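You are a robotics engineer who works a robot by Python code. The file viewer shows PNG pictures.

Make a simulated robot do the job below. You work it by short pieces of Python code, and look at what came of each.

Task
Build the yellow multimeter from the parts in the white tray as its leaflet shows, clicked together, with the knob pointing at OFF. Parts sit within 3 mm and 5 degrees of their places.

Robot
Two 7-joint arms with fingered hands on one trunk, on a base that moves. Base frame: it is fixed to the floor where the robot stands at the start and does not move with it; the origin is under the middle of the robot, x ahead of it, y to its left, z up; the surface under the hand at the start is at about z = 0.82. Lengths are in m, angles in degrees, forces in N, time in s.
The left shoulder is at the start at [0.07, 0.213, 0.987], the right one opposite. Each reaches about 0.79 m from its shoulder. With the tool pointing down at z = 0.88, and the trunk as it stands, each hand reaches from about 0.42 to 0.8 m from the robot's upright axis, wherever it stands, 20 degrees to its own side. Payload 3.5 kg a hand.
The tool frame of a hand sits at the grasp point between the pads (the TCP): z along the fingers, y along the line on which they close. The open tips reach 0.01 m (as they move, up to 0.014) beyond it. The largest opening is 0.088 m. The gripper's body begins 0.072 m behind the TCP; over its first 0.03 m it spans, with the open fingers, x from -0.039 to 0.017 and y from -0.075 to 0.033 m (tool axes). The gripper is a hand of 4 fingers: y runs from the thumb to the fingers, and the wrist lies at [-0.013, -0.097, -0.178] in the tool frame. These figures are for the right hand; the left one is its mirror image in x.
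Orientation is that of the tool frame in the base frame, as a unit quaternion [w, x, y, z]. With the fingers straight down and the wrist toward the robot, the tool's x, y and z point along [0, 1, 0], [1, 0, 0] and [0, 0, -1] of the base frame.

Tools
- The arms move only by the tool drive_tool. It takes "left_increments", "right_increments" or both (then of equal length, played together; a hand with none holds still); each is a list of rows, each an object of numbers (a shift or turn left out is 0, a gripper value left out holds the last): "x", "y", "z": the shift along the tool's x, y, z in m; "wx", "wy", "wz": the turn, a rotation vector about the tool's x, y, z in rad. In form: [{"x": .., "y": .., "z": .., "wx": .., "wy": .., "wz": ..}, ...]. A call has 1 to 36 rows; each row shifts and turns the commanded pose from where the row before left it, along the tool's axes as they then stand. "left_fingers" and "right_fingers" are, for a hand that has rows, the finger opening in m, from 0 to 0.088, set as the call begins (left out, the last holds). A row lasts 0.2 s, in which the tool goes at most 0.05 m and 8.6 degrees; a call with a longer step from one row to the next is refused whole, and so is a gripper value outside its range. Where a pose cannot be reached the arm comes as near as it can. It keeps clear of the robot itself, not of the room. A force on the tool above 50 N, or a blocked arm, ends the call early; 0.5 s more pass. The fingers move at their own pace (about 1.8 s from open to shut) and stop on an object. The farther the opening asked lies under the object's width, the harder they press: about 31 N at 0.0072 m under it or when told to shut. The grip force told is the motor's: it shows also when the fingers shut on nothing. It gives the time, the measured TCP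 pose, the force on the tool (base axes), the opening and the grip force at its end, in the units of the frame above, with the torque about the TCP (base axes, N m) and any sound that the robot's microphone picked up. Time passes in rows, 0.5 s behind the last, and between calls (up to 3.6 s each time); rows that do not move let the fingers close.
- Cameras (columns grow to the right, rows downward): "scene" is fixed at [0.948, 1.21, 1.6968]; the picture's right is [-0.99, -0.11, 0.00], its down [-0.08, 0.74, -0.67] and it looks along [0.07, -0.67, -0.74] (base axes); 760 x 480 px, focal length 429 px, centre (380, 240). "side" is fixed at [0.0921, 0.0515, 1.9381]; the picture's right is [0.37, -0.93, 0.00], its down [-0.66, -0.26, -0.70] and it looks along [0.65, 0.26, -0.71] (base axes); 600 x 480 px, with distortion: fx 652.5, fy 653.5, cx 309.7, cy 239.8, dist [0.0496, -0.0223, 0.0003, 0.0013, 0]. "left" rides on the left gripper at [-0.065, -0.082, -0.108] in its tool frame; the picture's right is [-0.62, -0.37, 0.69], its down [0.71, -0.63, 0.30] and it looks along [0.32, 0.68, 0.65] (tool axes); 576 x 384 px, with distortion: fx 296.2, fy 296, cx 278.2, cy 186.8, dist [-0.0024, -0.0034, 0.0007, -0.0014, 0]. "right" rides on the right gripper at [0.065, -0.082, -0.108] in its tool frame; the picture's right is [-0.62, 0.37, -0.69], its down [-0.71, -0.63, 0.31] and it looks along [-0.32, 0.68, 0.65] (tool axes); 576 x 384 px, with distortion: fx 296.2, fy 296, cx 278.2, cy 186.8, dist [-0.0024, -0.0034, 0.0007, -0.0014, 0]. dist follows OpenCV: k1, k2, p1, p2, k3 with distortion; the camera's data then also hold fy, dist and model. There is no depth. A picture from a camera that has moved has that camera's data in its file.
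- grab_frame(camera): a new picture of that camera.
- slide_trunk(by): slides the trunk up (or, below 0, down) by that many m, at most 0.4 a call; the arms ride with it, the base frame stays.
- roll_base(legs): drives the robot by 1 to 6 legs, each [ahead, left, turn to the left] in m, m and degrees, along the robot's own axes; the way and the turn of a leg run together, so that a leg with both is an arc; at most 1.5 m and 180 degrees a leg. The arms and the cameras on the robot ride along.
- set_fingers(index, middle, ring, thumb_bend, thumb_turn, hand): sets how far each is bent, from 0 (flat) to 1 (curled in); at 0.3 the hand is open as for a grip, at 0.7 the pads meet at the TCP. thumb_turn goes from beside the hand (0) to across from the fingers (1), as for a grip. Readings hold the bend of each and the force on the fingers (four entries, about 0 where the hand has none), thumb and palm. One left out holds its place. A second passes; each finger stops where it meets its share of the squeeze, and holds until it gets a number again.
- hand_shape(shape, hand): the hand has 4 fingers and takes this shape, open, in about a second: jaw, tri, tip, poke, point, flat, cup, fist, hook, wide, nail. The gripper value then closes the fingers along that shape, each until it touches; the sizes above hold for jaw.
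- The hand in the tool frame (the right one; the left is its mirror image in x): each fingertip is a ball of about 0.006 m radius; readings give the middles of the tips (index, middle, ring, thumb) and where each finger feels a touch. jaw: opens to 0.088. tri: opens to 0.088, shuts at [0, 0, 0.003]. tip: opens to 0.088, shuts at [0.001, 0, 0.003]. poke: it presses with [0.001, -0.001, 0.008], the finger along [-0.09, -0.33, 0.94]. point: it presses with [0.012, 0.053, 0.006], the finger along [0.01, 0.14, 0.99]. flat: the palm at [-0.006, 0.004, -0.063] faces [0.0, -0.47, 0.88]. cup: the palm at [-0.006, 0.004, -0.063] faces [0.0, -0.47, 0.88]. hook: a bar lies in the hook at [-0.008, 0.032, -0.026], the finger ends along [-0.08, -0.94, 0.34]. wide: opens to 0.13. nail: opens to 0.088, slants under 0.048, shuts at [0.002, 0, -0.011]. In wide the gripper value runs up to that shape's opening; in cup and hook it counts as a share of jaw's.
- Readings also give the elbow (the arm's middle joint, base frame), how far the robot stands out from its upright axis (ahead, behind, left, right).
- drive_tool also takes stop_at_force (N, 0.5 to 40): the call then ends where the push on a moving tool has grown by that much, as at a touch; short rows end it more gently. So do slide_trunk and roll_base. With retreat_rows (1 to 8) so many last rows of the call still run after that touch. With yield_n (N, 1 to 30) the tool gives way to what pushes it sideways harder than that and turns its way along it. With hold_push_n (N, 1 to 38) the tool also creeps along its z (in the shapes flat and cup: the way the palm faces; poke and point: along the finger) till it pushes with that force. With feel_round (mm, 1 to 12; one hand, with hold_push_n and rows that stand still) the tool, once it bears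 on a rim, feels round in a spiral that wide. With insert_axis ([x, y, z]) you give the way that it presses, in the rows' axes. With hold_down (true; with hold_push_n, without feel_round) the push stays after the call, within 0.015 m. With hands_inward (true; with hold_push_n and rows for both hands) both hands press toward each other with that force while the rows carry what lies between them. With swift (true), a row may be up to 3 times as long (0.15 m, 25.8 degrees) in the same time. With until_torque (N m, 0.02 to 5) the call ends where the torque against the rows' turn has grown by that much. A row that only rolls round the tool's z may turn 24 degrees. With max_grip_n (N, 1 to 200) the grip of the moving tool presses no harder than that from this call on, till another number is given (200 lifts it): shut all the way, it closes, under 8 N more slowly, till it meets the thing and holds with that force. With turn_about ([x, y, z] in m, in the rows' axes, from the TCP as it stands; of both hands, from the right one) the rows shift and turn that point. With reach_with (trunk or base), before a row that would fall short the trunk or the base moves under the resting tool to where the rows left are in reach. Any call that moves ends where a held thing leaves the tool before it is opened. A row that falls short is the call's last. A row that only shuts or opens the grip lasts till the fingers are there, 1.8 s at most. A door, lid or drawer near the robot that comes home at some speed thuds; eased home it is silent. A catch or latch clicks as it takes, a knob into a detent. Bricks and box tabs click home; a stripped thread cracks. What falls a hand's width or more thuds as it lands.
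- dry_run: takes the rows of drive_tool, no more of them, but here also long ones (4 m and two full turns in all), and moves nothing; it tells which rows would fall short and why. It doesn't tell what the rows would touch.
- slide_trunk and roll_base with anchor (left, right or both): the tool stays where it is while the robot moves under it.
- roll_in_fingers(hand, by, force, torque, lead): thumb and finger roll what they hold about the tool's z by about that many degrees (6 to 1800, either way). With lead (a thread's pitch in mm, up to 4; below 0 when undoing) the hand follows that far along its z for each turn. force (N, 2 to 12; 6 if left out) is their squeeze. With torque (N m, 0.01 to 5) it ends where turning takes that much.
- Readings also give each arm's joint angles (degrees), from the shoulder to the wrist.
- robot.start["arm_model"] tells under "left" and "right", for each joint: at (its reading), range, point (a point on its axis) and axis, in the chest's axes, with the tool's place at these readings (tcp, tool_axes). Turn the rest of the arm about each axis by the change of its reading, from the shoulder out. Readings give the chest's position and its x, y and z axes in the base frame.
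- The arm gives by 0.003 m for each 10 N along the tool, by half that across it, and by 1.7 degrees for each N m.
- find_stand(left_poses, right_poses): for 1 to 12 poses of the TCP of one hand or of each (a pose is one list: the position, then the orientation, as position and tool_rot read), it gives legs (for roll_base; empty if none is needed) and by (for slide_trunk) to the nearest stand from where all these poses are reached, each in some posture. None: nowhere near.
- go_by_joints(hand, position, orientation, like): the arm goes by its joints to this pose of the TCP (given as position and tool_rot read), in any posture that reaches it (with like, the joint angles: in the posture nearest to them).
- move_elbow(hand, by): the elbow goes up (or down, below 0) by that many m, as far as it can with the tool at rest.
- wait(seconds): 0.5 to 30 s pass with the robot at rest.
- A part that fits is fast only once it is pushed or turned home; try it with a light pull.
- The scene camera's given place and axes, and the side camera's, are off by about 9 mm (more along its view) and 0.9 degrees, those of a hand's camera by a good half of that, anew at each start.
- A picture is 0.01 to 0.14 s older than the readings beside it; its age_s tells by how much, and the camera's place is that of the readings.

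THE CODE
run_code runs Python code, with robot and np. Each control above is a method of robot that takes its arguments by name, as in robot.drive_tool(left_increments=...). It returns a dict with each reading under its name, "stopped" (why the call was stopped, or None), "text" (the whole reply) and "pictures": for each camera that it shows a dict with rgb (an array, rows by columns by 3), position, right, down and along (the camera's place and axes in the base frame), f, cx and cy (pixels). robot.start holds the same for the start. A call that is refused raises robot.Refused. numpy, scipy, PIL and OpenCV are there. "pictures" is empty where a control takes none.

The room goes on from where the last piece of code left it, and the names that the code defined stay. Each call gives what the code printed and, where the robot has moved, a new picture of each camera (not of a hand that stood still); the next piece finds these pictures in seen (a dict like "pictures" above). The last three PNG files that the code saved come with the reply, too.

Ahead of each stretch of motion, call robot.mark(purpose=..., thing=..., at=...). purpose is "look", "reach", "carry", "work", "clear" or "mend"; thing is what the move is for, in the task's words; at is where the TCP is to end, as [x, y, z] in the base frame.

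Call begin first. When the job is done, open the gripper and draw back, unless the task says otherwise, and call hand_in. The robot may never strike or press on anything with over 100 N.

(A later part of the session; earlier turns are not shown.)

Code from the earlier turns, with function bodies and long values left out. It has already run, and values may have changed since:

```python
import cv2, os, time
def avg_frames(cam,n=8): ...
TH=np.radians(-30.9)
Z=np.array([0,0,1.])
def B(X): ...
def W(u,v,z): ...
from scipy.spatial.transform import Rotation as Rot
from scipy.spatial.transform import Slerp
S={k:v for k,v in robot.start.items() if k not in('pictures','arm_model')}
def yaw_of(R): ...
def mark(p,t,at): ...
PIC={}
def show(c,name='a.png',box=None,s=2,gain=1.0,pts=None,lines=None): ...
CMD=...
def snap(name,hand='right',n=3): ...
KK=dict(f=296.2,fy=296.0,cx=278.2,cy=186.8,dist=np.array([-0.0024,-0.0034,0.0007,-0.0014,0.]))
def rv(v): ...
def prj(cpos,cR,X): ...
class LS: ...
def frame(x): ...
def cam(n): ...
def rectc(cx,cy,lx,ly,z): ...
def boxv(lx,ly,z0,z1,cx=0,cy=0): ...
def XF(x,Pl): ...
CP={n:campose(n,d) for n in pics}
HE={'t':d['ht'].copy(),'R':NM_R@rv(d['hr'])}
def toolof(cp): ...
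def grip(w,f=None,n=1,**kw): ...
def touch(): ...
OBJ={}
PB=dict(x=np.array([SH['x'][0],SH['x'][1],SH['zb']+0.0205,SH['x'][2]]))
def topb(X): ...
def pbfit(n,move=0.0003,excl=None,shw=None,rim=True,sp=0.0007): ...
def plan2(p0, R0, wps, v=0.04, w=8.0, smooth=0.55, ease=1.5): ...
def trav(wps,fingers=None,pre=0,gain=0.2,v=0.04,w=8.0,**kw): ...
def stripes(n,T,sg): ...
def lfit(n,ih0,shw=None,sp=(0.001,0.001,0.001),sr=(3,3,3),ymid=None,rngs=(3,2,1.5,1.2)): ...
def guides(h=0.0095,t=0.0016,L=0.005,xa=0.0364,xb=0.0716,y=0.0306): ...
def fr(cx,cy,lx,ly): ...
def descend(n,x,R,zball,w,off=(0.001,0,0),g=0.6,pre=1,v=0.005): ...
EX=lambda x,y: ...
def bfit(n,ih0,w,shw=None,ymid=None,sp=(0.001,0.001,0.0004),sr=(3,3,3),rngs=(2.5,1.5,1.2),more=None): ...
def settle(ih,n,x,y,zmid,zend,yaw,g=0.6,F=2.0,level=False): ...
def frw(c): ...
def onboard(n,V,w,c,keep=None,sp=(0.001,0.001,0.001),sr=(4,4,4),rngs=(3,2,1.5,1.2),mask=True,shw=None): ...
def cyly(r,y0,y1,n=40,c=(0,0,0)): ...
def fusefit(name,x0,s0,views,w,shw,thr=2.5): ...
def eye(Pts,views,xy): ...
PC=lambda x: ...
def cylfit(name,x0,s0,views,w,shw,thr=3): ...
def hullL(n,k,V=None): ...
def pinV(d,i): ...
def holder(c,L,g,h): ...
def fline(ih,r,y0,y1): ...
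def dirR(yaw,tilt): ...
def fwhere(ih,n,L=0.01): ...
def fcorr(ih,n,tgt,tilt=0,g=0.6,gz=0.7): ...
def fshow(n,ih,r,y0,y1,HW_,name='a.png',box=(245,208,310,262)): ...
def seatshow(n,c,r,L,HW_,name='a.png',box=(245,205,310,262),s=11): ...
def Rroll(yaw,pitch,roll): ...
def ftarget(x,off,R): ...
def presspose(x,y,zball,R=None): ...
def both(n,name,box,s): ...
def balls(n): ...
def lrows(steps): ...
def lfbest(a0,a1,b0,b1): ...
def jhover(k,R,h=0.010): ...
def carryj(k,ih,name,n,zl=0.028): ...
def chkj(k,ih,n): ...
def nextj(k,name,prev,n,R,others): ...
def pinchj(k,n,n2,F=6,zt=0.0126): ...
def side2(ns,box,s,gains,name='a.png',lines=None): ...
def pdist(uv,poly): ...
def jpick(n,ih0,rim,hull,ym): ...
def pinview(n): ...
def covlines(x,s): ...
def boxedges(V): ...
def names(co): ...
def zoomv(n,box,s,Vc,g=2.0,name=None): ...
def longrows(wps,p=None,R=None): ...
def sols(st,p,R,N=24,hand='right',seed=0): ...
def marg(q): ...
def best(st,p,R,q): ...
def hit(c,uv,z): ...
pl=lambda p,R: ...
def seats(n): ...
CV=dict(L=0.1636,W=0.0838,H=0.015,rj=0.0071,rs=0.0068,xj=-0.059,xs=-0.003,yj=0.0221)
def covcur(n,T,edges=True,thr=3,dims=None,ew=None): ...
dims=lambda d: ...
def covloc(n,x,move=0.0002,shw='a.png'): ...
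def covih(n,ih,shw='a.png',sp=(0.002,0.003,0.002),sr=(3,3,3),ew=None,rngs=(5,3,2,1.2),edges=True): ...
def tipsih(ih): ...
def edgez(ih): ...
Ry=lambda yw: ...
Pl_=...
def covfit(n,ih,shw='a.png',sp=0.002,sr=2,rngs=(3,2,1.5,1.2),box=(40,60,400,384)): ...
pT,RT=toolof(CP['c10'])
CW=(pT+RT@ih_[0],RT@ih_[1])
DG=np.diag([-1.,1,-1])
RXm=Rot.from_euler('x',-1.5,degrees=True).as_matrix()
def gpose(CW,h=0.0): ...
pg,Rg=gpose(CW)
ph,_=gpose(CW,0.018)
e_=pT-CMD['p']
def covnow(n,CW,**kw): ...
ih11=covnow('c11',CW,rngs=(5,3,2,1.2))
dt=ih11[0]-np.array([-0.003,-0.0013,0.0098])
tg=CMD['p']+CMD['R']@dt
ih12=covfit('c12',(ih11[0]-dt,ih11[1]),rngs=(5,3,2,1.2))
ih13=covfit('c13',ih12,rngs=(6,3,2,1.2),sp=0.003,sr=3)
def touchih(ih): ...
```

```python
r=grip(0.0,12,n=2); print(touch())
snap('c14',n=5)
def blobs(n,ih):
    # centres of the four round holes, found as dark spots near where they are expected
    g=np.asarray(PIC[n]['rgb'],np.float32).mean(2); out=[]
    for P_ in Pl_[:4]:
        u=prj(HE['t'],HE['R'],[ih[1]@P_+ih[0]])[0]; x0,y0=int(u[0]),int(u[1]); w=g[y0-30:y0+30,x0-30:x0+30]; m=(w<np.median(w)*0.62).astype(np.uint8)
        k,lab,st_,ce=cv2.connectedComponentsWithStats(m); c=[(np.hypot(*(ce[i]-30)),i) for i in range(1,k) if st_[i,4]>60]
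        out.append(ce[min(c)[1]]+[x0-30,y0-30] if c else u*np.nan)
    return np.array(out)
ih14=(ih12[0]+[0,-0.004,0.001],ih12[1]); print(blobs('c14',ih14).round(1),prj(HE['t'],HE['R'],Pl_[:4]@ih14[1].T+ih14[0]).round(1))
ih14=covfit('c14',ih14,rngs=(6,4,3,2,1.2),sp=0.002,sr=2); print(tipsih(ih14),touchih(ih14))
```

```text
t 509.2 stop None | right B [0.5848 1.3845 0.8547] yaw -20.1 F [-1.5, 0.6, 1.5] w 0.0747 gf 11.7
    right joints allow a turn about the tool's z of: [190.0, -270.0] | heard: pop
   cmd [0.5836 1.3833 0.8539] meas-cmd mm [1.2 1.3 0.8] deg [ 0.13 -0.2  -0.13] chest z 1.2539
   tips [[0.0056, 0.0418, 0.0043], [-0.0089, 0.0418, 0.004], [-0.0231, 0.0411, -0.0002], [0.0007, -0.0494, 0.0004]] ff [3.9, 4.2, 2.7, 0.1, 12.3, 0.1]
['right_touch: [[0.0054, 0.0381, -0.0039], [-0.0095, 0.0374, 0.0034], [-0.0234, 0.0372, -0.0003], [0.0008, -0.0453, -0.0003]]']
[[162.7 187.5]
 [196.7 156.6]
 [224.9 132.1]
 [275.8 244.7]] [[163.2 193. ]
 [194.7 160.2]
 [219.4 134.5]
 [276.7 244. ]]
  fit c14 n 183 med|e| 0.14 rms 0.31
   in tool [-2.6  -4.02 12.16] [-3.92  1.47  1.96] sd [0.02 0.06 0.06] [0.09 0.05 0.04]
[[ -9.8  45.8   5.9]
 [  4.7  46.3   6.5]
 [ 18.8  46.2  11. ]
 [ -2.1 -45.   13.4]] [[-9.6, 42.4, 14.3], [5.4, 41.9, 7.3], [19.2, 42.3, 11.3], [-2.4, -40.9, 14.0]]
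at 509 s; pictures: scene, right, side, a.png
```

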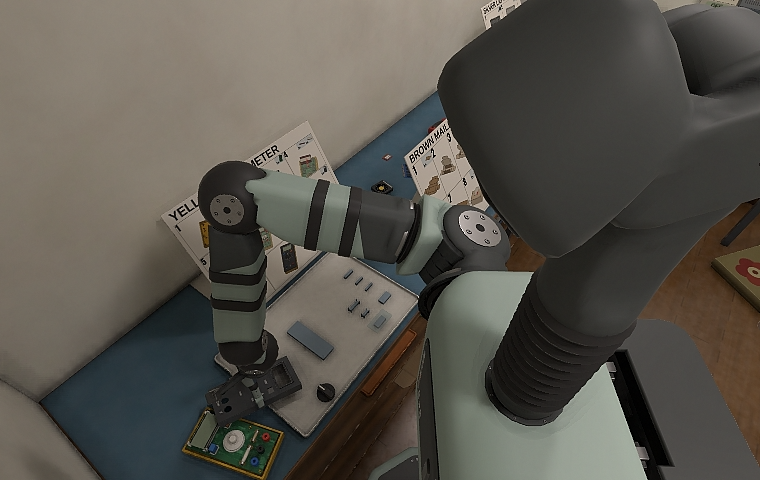

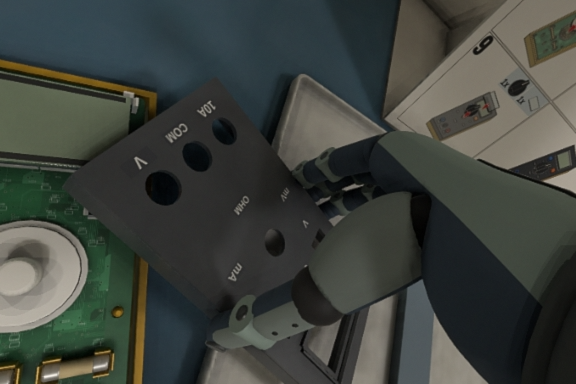

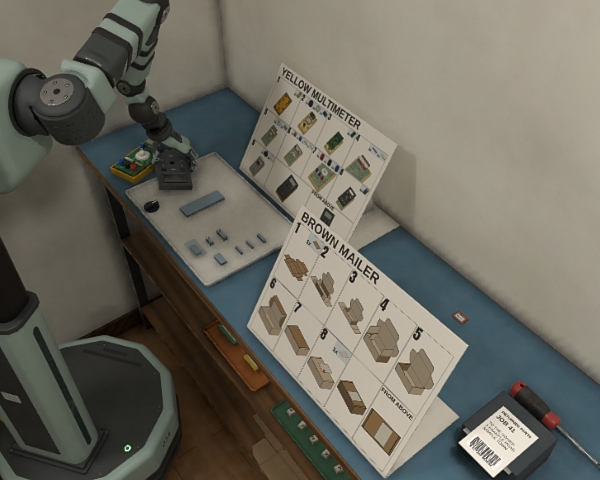

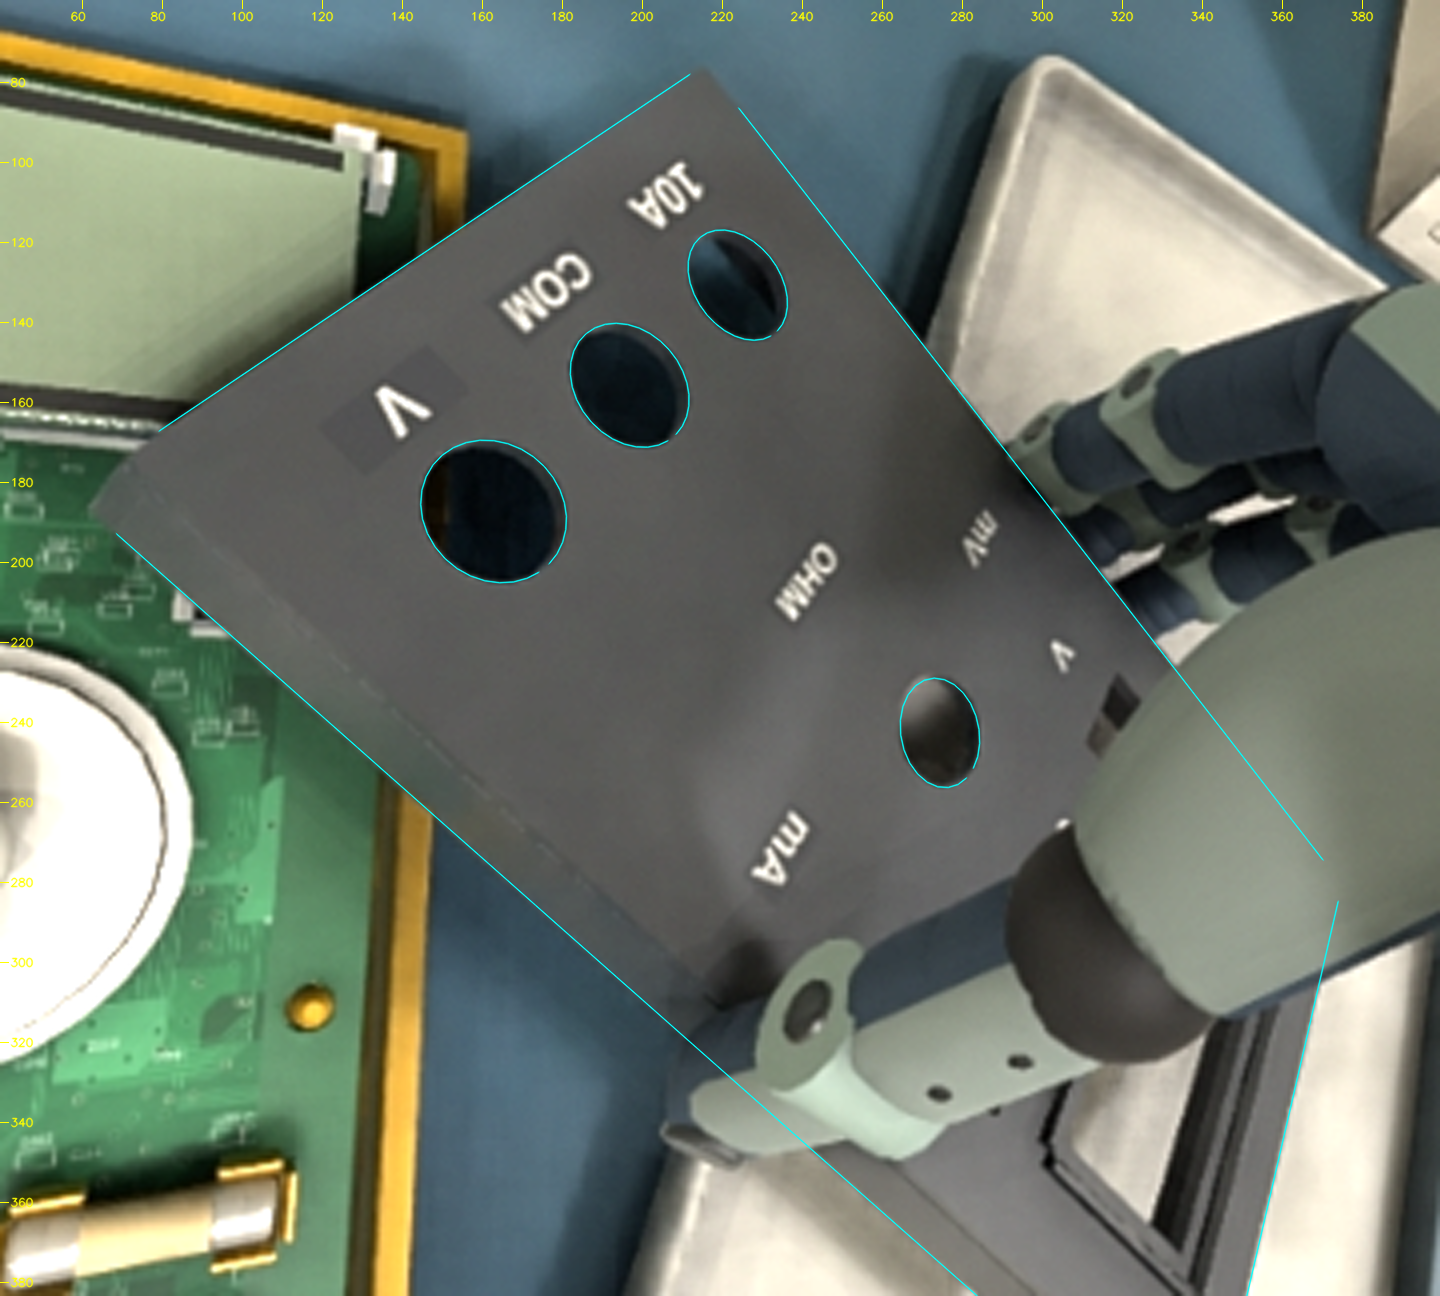

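```python
SC=avg_frames('scene',8); SD=avg_frames('side',8)
show(SC,'b.png',(190,385,270,455),14,2.0); show(SD,'c.png',(125,125,205,195),14,2.0)
snap('c15',n=10)
side2(['c12','c15'],(55,150,185,240),5.7,[3,3])
pbfit('c15',excl=EX,move=0.001)
pT,RT=toolof(CP['c15']); CW=(pT+RT@ih14[0],RT@ih14[1])
print('centre',B(CW[0]),'x',B(CW[1][:,0]),'y',B(CW[1][:,1]),'z',B(CW[1][:,2]))
cn=boxv(CV['L'],CV['W'],0,0.015)@CW[1].T+CW[0]; print(B(cn)[:4].round(4)); print((np.array([topb(c) for c in cn[:4]])*1e3).round(1))
print('orange top in cover frame',((XF(PB['x'],rectc(0.0244,-0.0242,0.009,0.012,0.015))-CW[0])@CW[1]*1e3).round(1))
print({k:(v['s']*1e3).round(1) for k,v in OBJ.items() if 's' in v})
```

```text
board [0.5432 1.475  0.8436 0.3491] moved [ 0.27  0.07 -0.    0.18] n 18 med 0.15 cam [-0.11  0.07  0.86] sd [0.58 0.57 0.24]
centre [0.5785 1.3851 0.8443] x [-0.3861 -0.917  -0.0999] y [ 0.9042 -0.3547 -0.238 ] z [ 0.1828 -0.1822  0.9661]
[[0.5722 1.4751 0.8624]
 [0.509  1.3249 0.846 ]
 [0.5848 1.2952 0.8261]
 [0.648  1.4453 0.8425]]
[[  27.2   -9.9   18.8]
 [ -83.5 -129.4    2.4]
 [ -22.5 -183.2  -17.5]
 [  88.3  -63.7   -1.1]]
orange top in cover frame [[-61.7 -33.3   0.3]
 [-67.8 -26.7   1.3]
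 [-76.5 -34.4  -1.6]
 [-70.5 -41.   -2.5]]
{'bat': array([25. , 43.8, 15.8]), 'risW': array([16.1, 31.5,  7.1]), 'risN': array([ 8.8, 29.7,  5.5]), 'z1': array([ 5., 51.,  6.]), 'z2': array([ 5.2, 51. ,  5.9]), 'lcd': array([33.7, 60.4,  2.1]), 'dif': array([16. , 52. ,  4.9]), 'bB': array([ 8.4, 11.4, 14.9]), 'bO': array([ 8.3, 11. , 15.1]), 'fL': array([ 3.1, 10.9]), 'fS': array([2.5, 4.9]), 'win': array([28.4, 56.7,  3.9]), 'jR': array([ 6.1, 14.2]), 'jB': array([ 6.1, 14.1]), 'jK': array([ 6.3, 13.5]), 'cov': array([163.6,  83.8,  15. ])}
at 509 s; pictures: b.png, c.png, a.png
```

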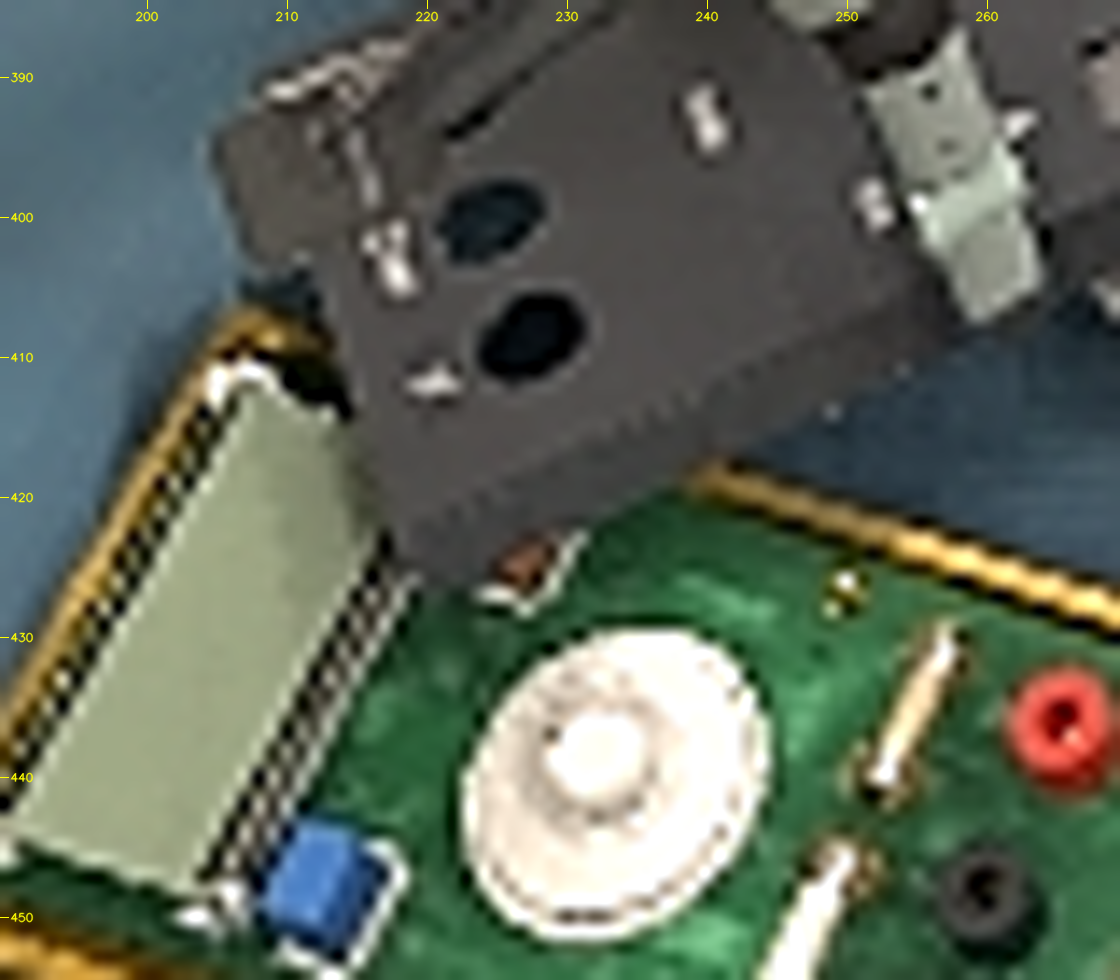

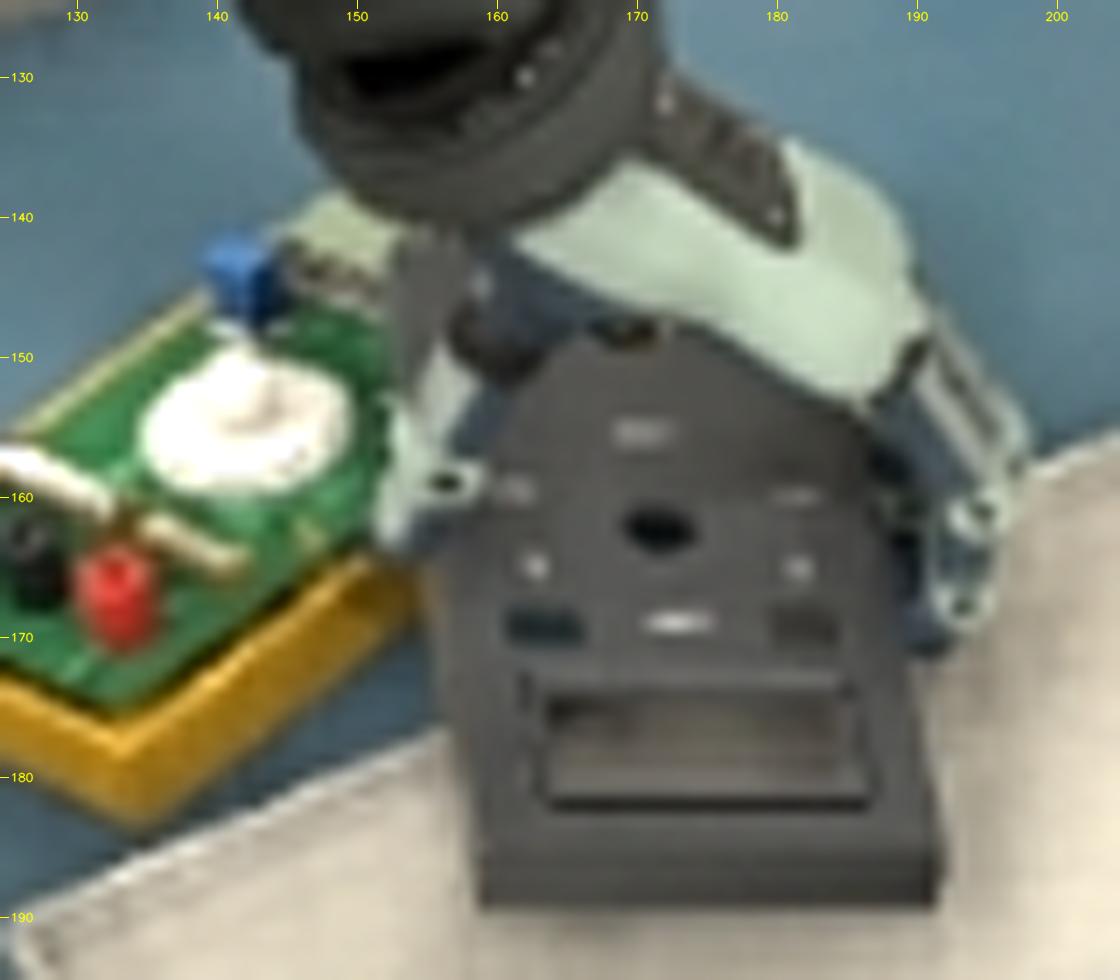

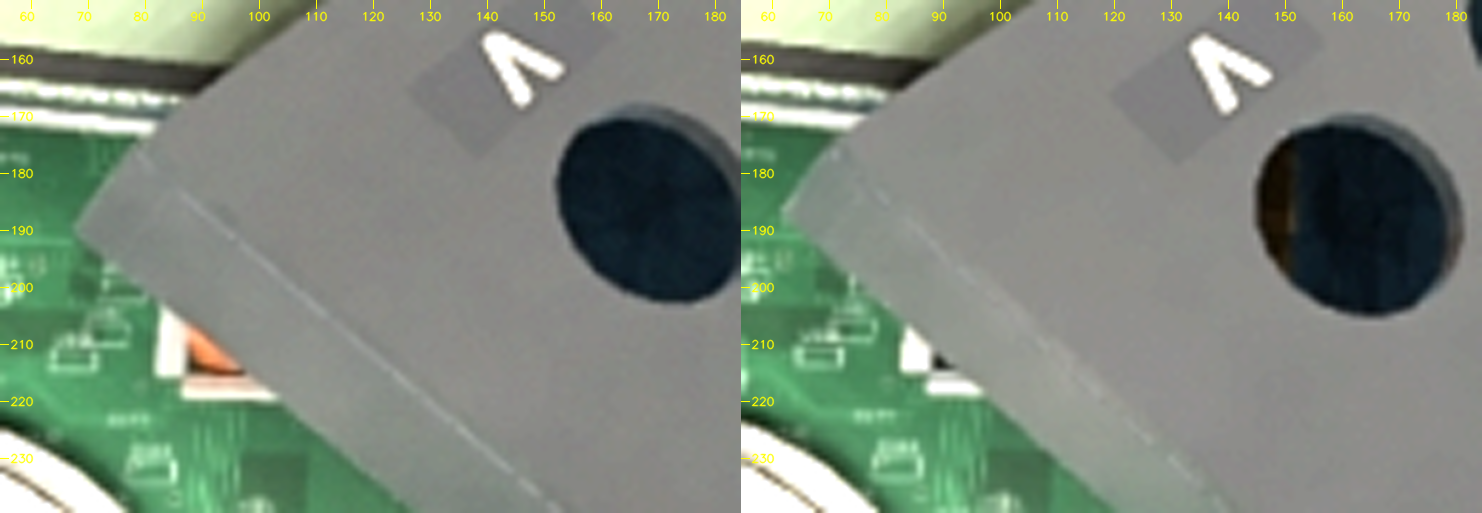

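```python
def onx(uv,x):
    K=np.array([[KK['f'],0,KK['cx']],[0,KK['fy'],KK['cy']],[0,0,1]]); u=cv2.undistortPoints(np.array([[uv]],float),K,np.array(KK['dist'],float))[0,0]
    d=HE['R']@np.r_[u,1]; return HE['t']+d*(x-HE['t'][0])/d[0]
for n,uv in (('c12',(241,334)),('c13',(241.5,324)),('c14',(241.5,312)),('c5',(241,319.5)),('c6',(242,308.5)),('c3',(241,322)),('j12',(263.2,263.5)),('j15',(267.7,253)),('c10',(265.5,258))):
    j=onx(uv,0.0065); b=PIC[n]['tips'][3]; print(n,'joint',(j[1:]*1e3).round(1),'ball',(b[1:]*1e3).round(1),'len %.1f'%(np.linalg.norm((b-j)[1:])*1e3),'slant out %.0f'%np.degrees(np.arctan2(j[1]-b[1],b[2]-j[2])),PIC[n]['w'])
print(S['right_bend'],S['left_bend'],S['left_fingertips'])
LF=avg_frames('left',3); show(LF,'a.png',(150,120,400,384),4,2.5)
print([(n,PIC[n].get('w'),PIC[n]['tips'][[0,3]].round(4).tolist()) for n in PIC if PIC[n].get('shape')=='wide' and n[0]!='c'])
print([(n,PIC[n].get('w')) for n in PIC if PIC[n].get('w',0)>0.065 and n[0]!='c'])
```

```text
c12 joint [-54.5 -19.3] ball [-57.1  -1.9] len 17.6 slant out 8 0.0982
c13 joint [-50.9 -16.9] ball [-53.6   0.6] len 17.7 slant out 9 0.0876
c14 joint [-46.2 -13.5] ball [-49.4   0.4] len 14.2 slant out 13 0.0747
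c5 joint [-49.2 -15.4] ball [-51.5   0.2] len 15.7 slant out 8 0.0767
c6 joint [-44.8 -12.7] ball [-50.6   1.7] len 15.5 slant out 22 0.0806
c3 joint [-50.2 -16.1] ball [-55.6  -2. ] len 15.1 slant out 21 0.0937
j12 joint [-23.8 -12.1] ball [-17.4   2.6] len 16.0 slant out -24 0.0226
j15 joint [-18.1 -11.6] ball [-10.5   1.6] len 15.2 slant out -30 0.0091
c10 joint [-20.9 -11.8] ball [-39.4   2.4] len 23.3 slant out 53 0.0592
[0.36, 0.37, 0.38, 0.36, 0.97] [0.3, 0.3, 0.3, 0.3, 0.97] [[-0.0049, 0.0497, 0.0019], [0.0092, 0.05, 0.0035], [0.0231, 0.0502, 0.0002], [-0.0001, -0.0494, 0.0011]]
[('s2', 0.088, [[0.0055, 0.0494, 0.0017], [0.0, -0.0497, 0.0012]]), ('t1', 0.088, [[0.0055, 0.0494, 0.0017], [0.0, -0.0497, 0.0012]]), ('t2', 0.088, [[0.0055, 0.0494, 0.0017], [0.0, -0.0497, 0.0012]]), ('t3', 0.088, [[0.0055, 0.0494, 0.0017], [0.0, -0.0497, 0.0012]])]
[('s2', 0.088), ('t1', 0.088), ('t2', 0.088), ('t3', 0.088), ('t4', 0.0879), ('p1', 0.0784), ('p2', 0.0779), ('p3', 0.0664), ('p4', 0.0694), ('p5', 0.0787), ('p6', 0.0787), ('p7', 0.082), ('p8', 0.082), ('p9', 0.0699), ('p10', 0.0689), ('p11', 0.0689), ('p12', 0.0696), ('p13', 0.0696), ('p14', 0.0796), ('n0', 0.077), ('d6', 0.0829), ('o1', 0.0864), ('g1', 0.0822), ('k1', 0.0791), ('f1', 0.0772), ('f23', 0.0787)]
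at 509 s; pictures: a.png
```

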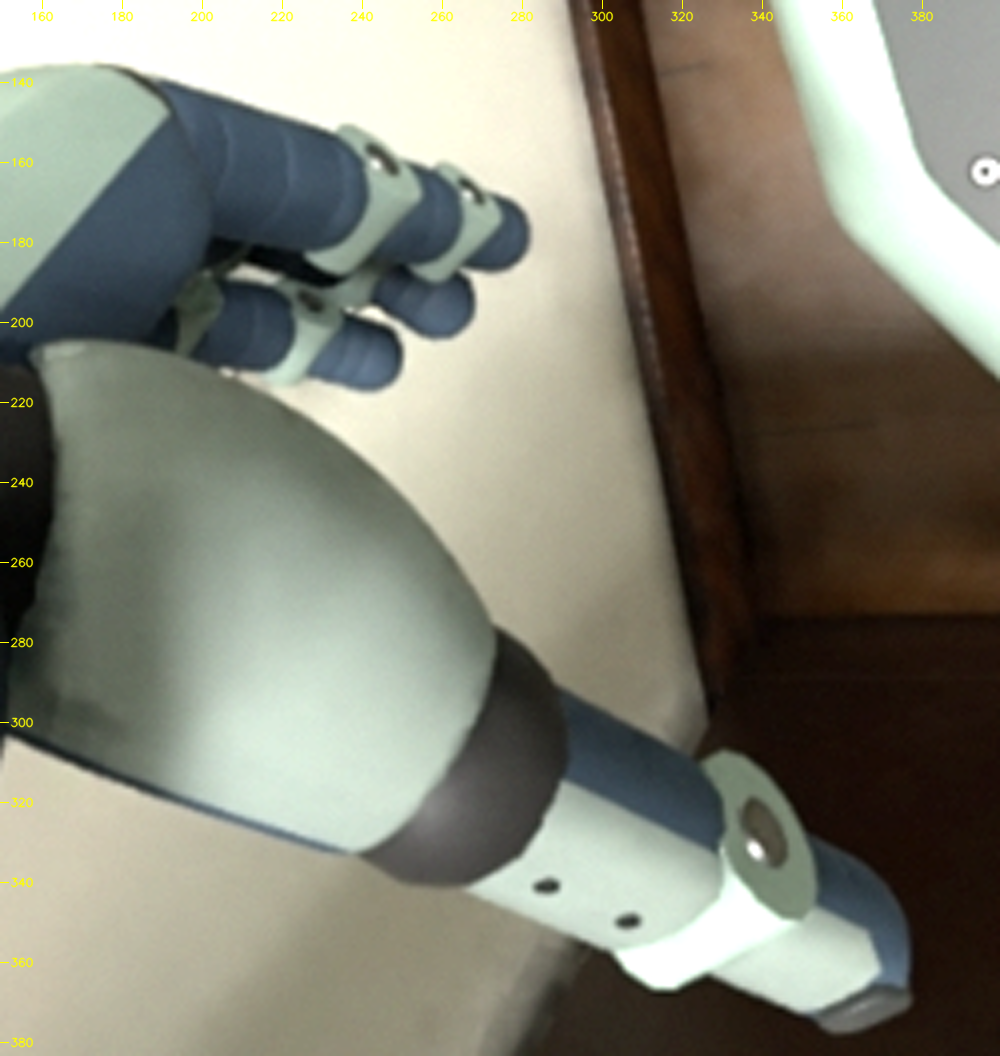

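```python
def hmap(X):
    b=B(X); h=np.full(len(b),0.8223)
    intray=(b[:,0]>0.448)&(b[:,0]<0.713)&(b[:,1]<1.390); inner=(b[:,0]>0.453)&(b[:,0]<0.707)&(b[:,1]<1.384)
    h[intray]=0.8323; h[inner]=0.8248
    h[(b[:,0]>0.515)&(b[:,0]<0.634)&(b[:,1]>1.21)&(b[:,1]<1.251)]=0.8325
    h[np.hypot(b[:,0]-0.48,b[:,1]-1.29)<0.022]=0.848
    q,Q=frame(PB['x']); t=(X-q)@Q
    h[(abs(t[:,0])<0.083)&(abs(t[:,1])<0.043)]=0.8436
    h[(t[:,0]>0.034)&(t[:,0]<0.075)&(abs(t[:,1])<0.034)]=0.8545
    h[(abs(t[:,0]-0.0244)<0.007)&(abs(abs(t[:,1])-0.024)<0.008)]=0.8600
    h[np.hypot(t[:,0]+0.003,t[:,1])<0.021]=0.8495; h[np.hypot(t[:,0]+0.003,t[:,1])<0.007]=0.8605
    h[(abs(t[:,0]+0.059)<0.007)&(abs(t[:,1])<0.029)]=0.858
    return h
gx,gy=np.meshgrid(np.linspace(-0.0819,0.0819,56),np.linspace(-0.0419,0.0419,30)); BOT=np.stack([gx.ravel(),gy.ravel(),0*gx.ravel()],1)
def clear(wps,ih,**kw):
    _,Pn,Rn=plan2(CMD['p'],CMD['R'],wps,**kw); e=toolof(CP[LASTN])[0]-CMD['p']; o=[]
    for p,R in zip(Pn,Rn):
        X=(BOT@ih[1].T+ih[0])@R.T+p+e; o.append((X[:,2]-hmap(X)).min())
    print('   clearance mm',(np.array(o)*1e3).round(0))
def cpose(ih,u,v,z,yaw,Qt=None):
    Q=rv([0,0,TH+np.radians(yaw)]) if Qt is None else Qt; R=Q@ih[1].T; return W(u,v,z)-R@ih[0],R
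LASTN='c15'
Ql=rv([0,0,TH+np.radians(255)]); Qh=Slerp([0,1],Rot.from_matrix([CW[1],Ql]))([0.45]).as_matrix()[0]
w1=(CMD['p']+Z*0.009,CMD['R'],0.004); w2=(*cpose(ih14,0.592,1.338,0.851,0,Qh),0.014); w3=(*cpose(ih14,0.606,1.318,0.8395,262),0.012)
clear([w1,w2,w3],ih14,w=4)
```

```text
clearance mm [-3. -2.  2.  5.  7. 14. 16.  9.  9.  8.  8.  8.]
at 509 s; pictures: none, as the robot has not moved
```

```python
mark('mend','cover',cpose(ih14,0.61,1.319,0.8248,360)[0])
r=trav([w1,w2,w3],fingers=0.0,max_grip_n=8,w=4)
print(S['right_fingertips'],S['right_finger forces'])
snap('c16',n=5); ih16=covfit('c16',ih14,rngs=(7,4,3,2,1.2),sp=0.002,sr=3); print(tipsih(ih16),touchih(ih16),edgez(ih14),edgez(ih16))
SC=avg_frames('scene',8); show(SC,'b.png',(175,390,295,480),11,2.0)
```

```text
t 512.0 stop None | right B [0.6114 1.3194 0.8515] yaw -6.4 F [0.0, 0.2, -1.1] w 0.0764 gf 7.8
    right joints allow a turn about the tool's z of: [190.0, -250.0]
   cmd [0.6108 1.3203 0.8514] meas-cmd mm [ 0.6 -0.9  0.1] deg [ 0.    0.13 -0.18] chest z 1.2539
[[0.0053, 0.0429, 0.0042], [-0.0089, 0.0408, 0.0025], [-0.0231, 0.0411, -0.0002], [-0.0005, -0.051, 0.0008]] [4.6, 2.9, 2.2, 0.0, 9.4, 0.1]
  fit c16 n 79 med|e| 0.30 rms 0.53
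   in tool [-3.73 -1.14 13.87] [-14.61  -1.17   0.59] sd [0.03 0.07 0.09] [0.19 0.09 0.05]
[[-10.8  44.6  -3.5]
 [  3.5  43.6  -1.3]
 [ 17.6  45.2   1.2]
 [ -1.5 -44.   27. ]] [[-11.3, 40.5, 4.6], [3.2, 40.2, -0.4], [17.2, 39.9, 1.6], [-1.9, -39.5, 27.1]] [-1.23 -4.42 -4.49 -1.16] [ 11.64 -12.61  -1.21   0.24]
at 512 s; pictures: scene, right, side, a.png, b.png
```

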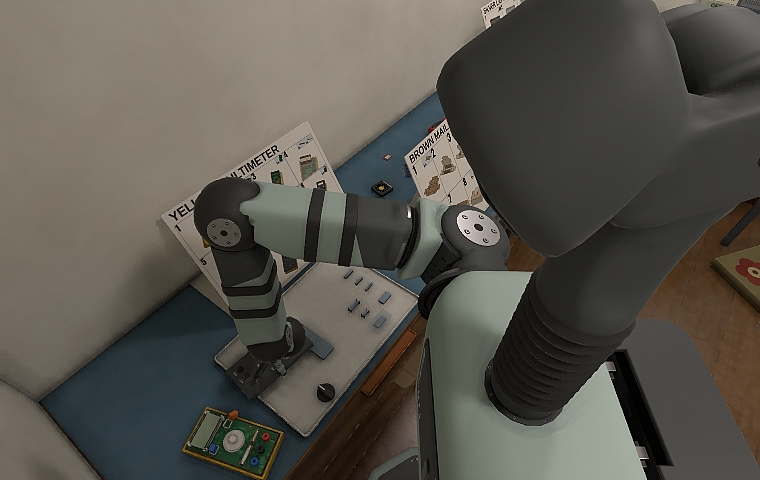

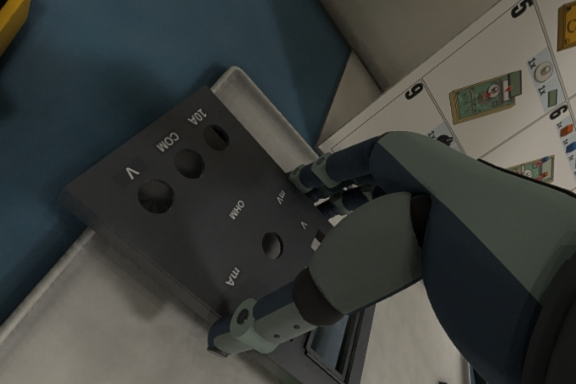

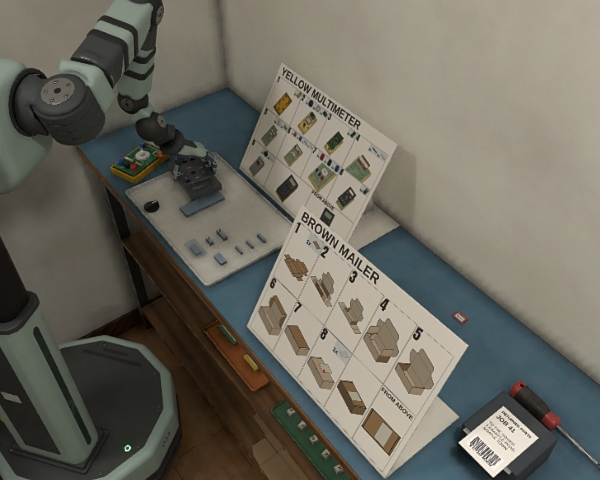

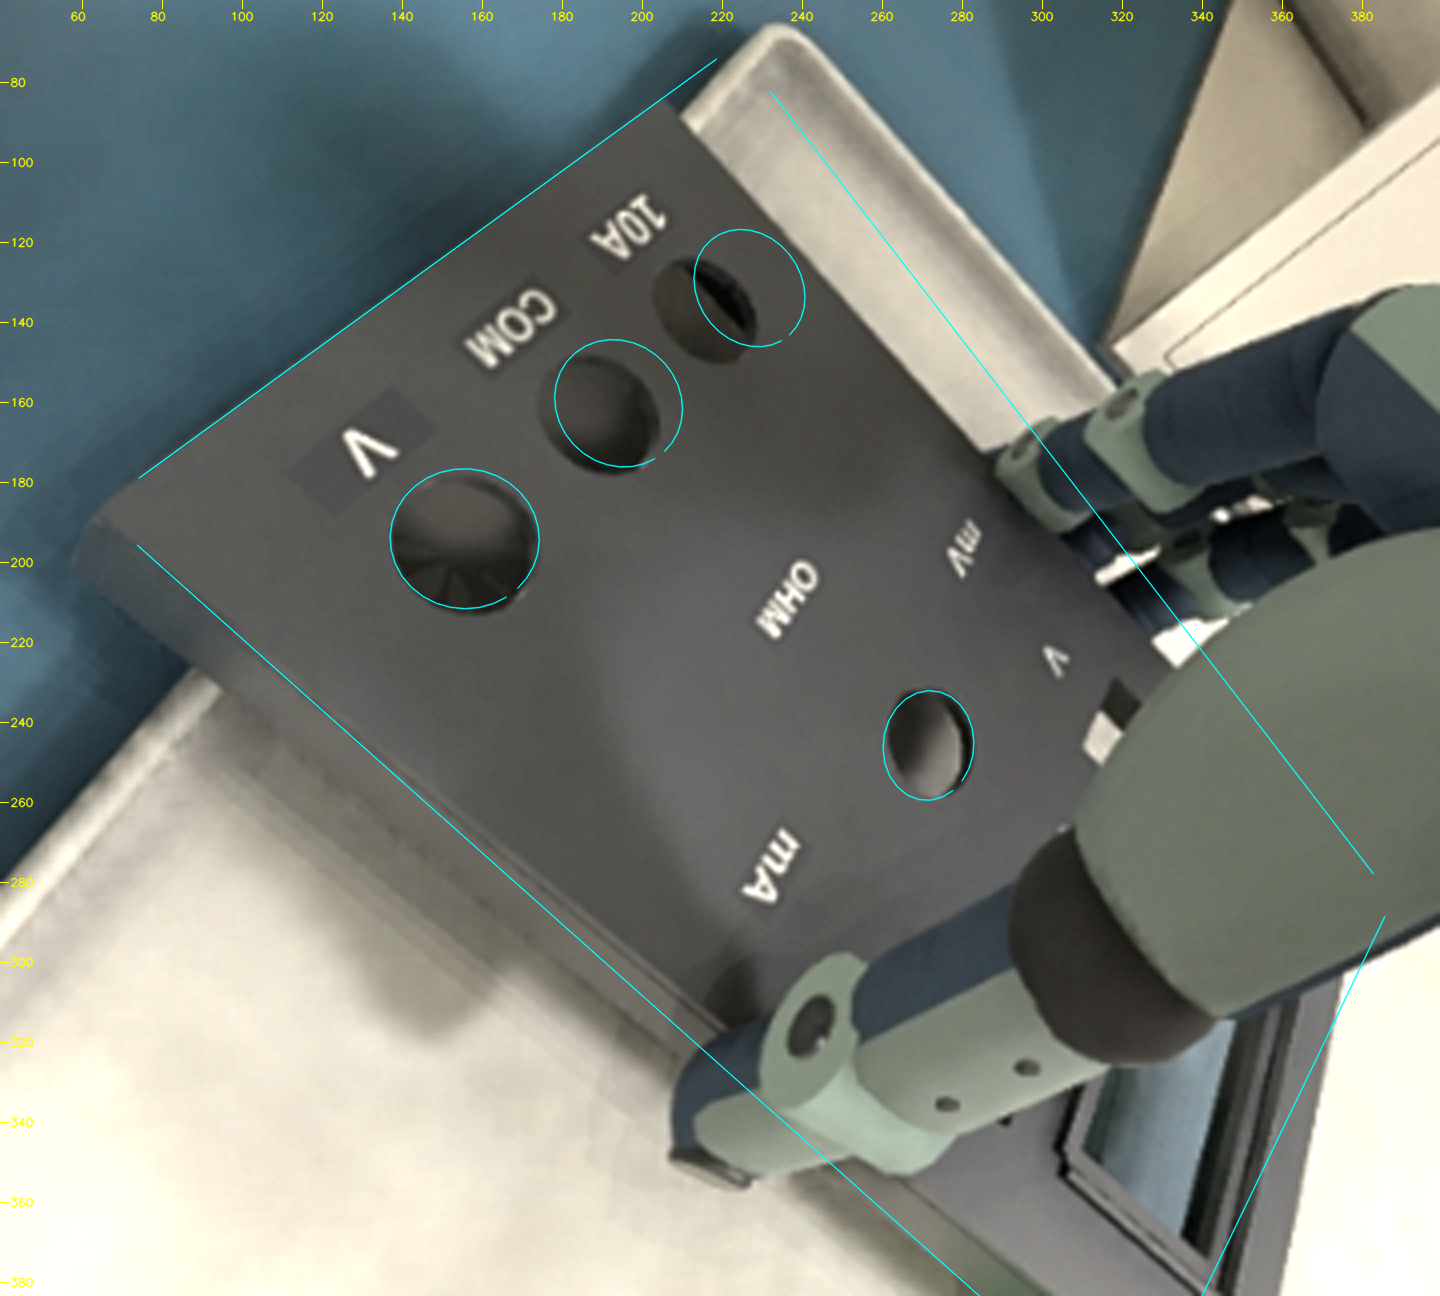

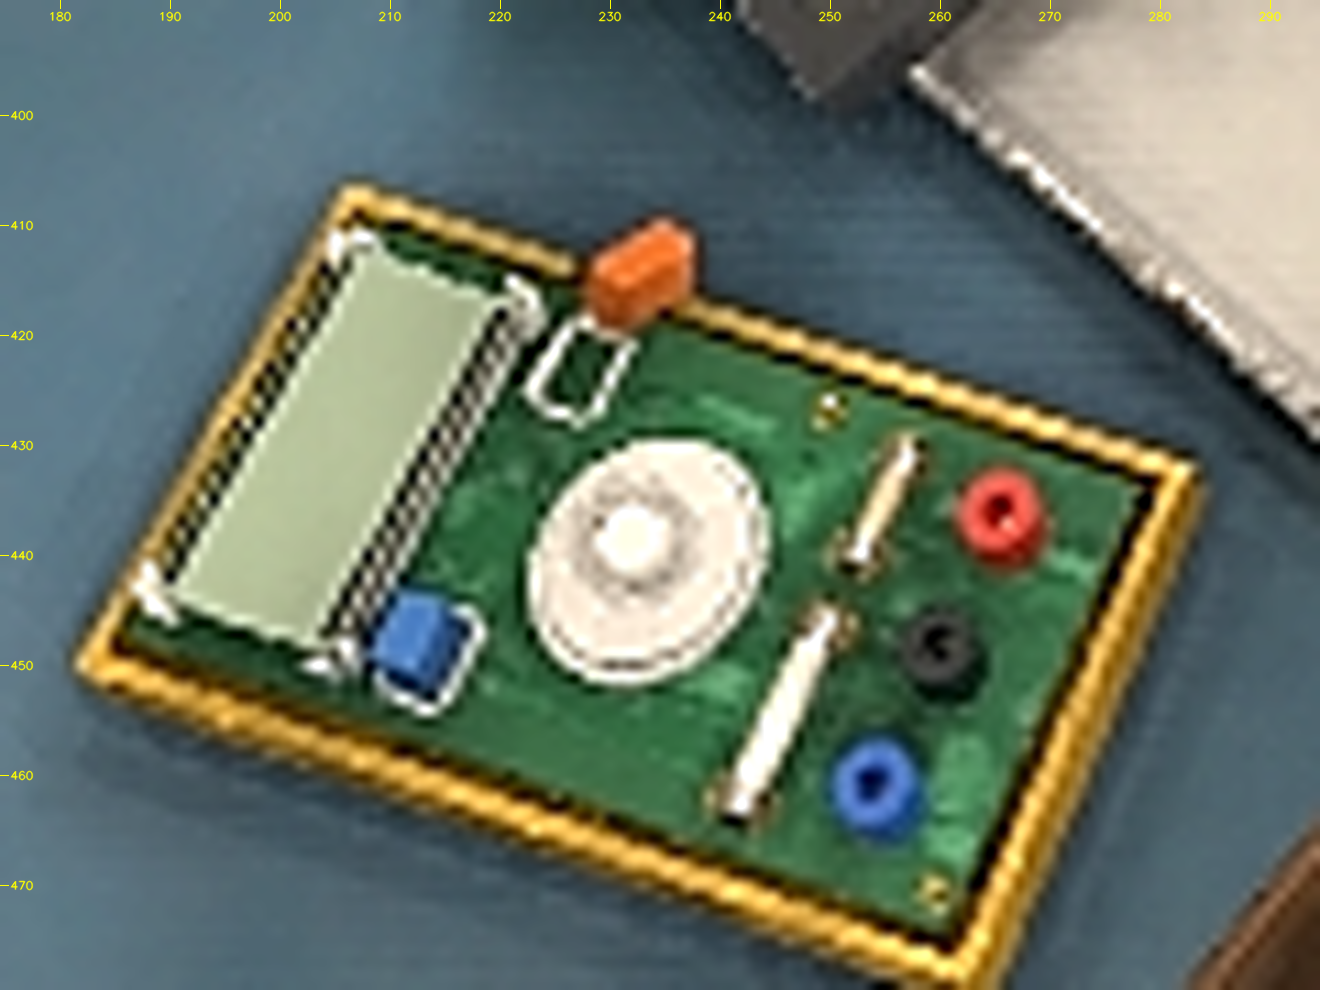

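```python
def covpnp(n,ih,uv,idx,**kw):
    l=LS(); l.add('t',ih[0],0.006); l.add('r',[0,0,0],0.06); uv=np.array(uv,float)
    d=l.solve(lambda d:((prj(HE['t'],HE['R'],Pl_[idx]@(rv(d['r'])@ih[1]).T+d['t'])-uv)/0.6).ravel())
    return covfit(n,(d['t'].copy(),rv(d['r'])@ih[1]),**kw)
ih16=covpnp('c16',ih14,[(155.5,195.5),(189,163),(215.5,137),(271.5,245.5),(206,84.5),(57.5,200)],[0,1,2,3,4,6],sp=0.001,sr=1.5)
print(tipsih(ih16),touchih(ih16),edgez(ih14),edgez(ih16)); print(np.degrees(Rot.from_matrix(ih16[1]@DG.T).as_rotvec()))
```

```text
fit c16 n 170 med|e| 0.11 rms 0.29
   in tool [-3.91 -5.12 13.29] [ 1.24  0.53 -0.34] sd [0.02 0.06 0.06] [0.1  0.05 0.04]
[[ -9.5  48.2   8.1]
 [  4.8  46.3   9.2]
 [ 19.1  46.9  11.2]
 [ -2.2 -45.5  14. ]] [[-9.8, 42.2, 14.9], [4.5, 42.8, 9.1], [18.6, 41.6, 10.2], [-2.4, -41.2, 15.3]] [-1.23 -4.42 -4.49 -1.16] [-0.4  -2.98  2.02 -5.4 ]
[-1.7484 -2.6712  0.7685]
at 512 s; pictures: a.png
```

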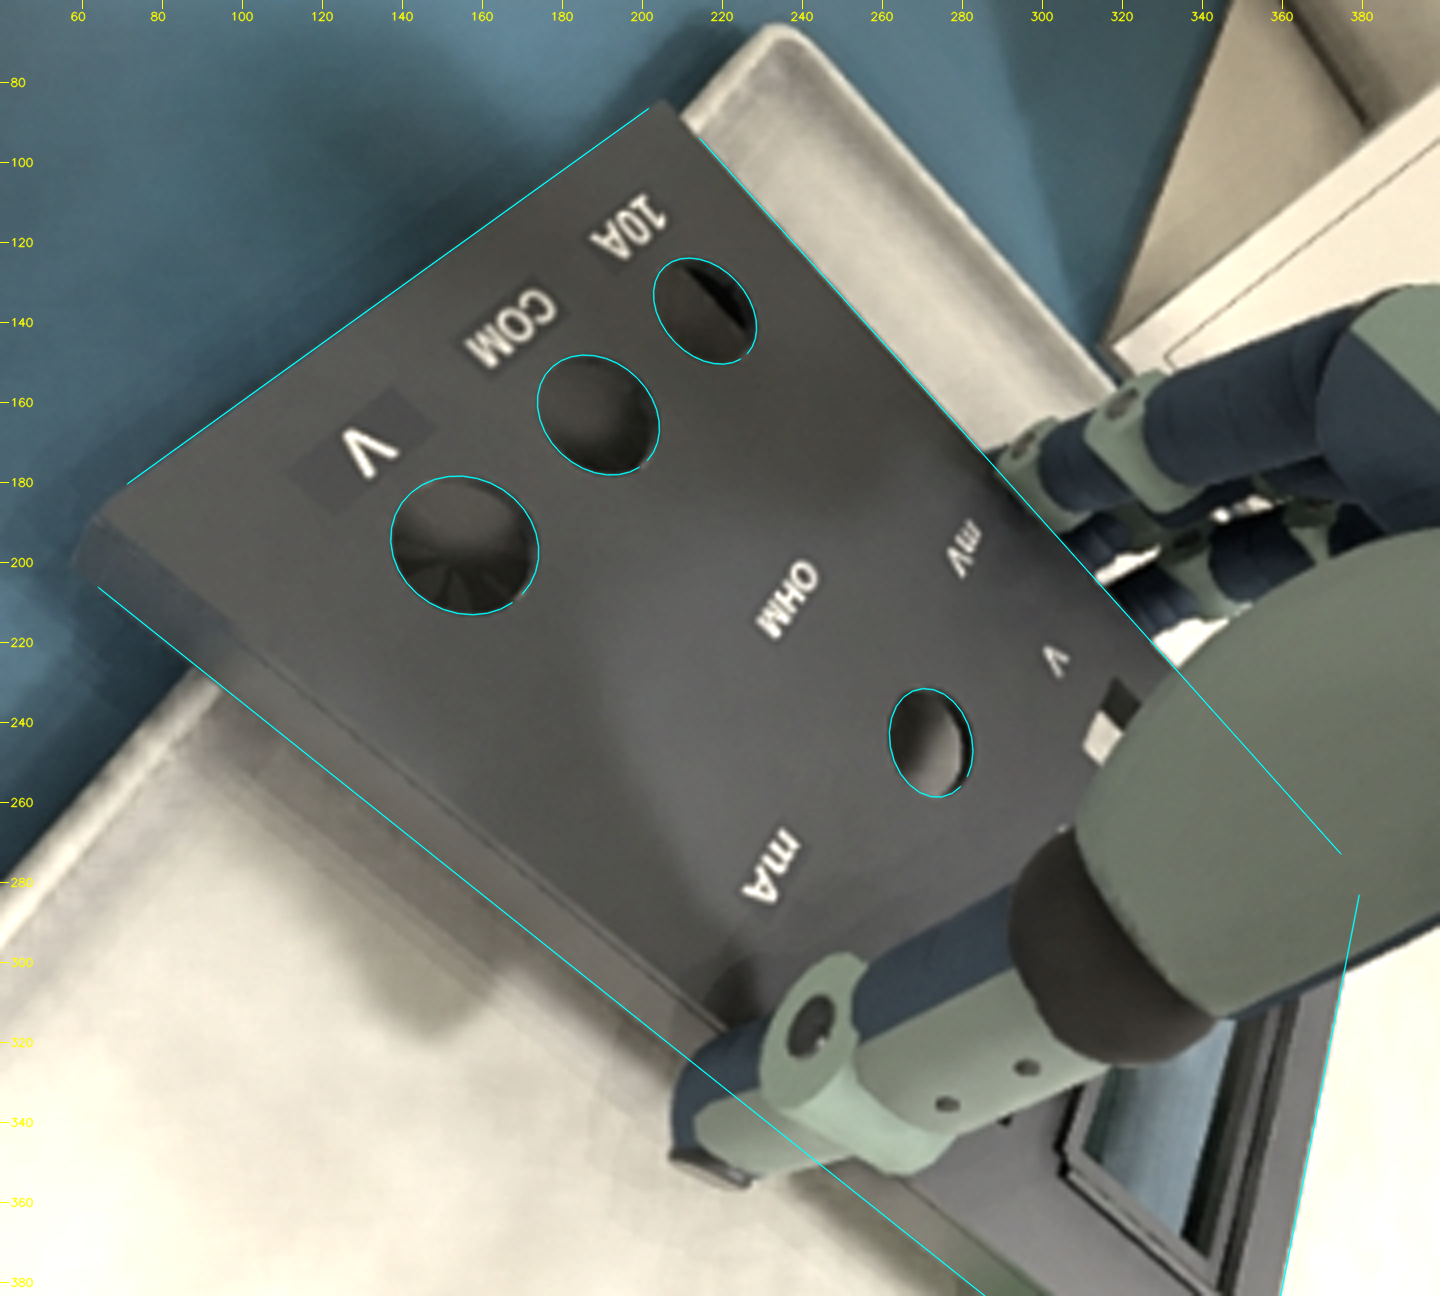

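```python
LASTN='c16'; CP['c16']=cam('c16')
wps=[(*cpose(ih16,0.608,1.316,0.8395,275),0.004),(*cpose(ih16,0.612,1.313,0.8395,320),0.01),(*cpose(ih16,0.613,1.315,0.8385,356),0.01),(*cpose(ih16,0.613,1.315,0.8305,360),0.004)]
clear(wps,ih16,w=6.5)
r=trav(wps,w=6.5)
print(S['right_fingertips'],S['right_finger forces'])
snap('c17',n=5); ih17=covfit('c17',ih16,rngs=(5,3,2,1.2),sp=0.001,sr=1.5); print(tipsih(ih17),edgez(ih16),edgez(ih17))
```

```text
clearance mm [ 1.  2.  5.  7.  7.  7.  7.  7.  7.  7.  7.  7.  7. 15. 14. 14. 11.  7.  6.]
t 516.0 stop None | right B [0.6108 1.3204 0.8426] yaw 90.6 F [-0.2, -0.4, -1.1] w 0.0854 gf 7.9
    right joints allow a turn about the tool's z of: [290.0, -150.0]
   cmd [0.6096 1.3205 0.8438] meas-cmd mm [ 1.2 -0.1 -1.2] deg [-0.18  0.   -0.13] chest z 1.2533
[[0.0053, 0.0429, 0.0042], [-0.0089, 0.0408, 0.0025], [-0.0246, 0.0407, 0.0009], [-0.0005, -0.051, 0.0008]] [4.4, 3.1, 1.7, 0.0, 8.5, 0.0]
  fit c17 n 185 med|e| 0.20 rms 0.35
   in tool [-3.94 -4.91 13.57] [0.45 0.33 0.25] sd [0.02 0.05 0.06] [0.1  0.05 0.04]
[[ -9.7  47.8   8.7]
 [  4.6  46.    9.8]
 [ 20.3  46.2  10.8]
 [ -2.1 -45.8  13.9]] [-0.4  -2.98  2.02 -5.4 ] [-0.45 -2.37  1.85 -4.67]
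at 516 s; pictures: scene, right, side, a.png
```

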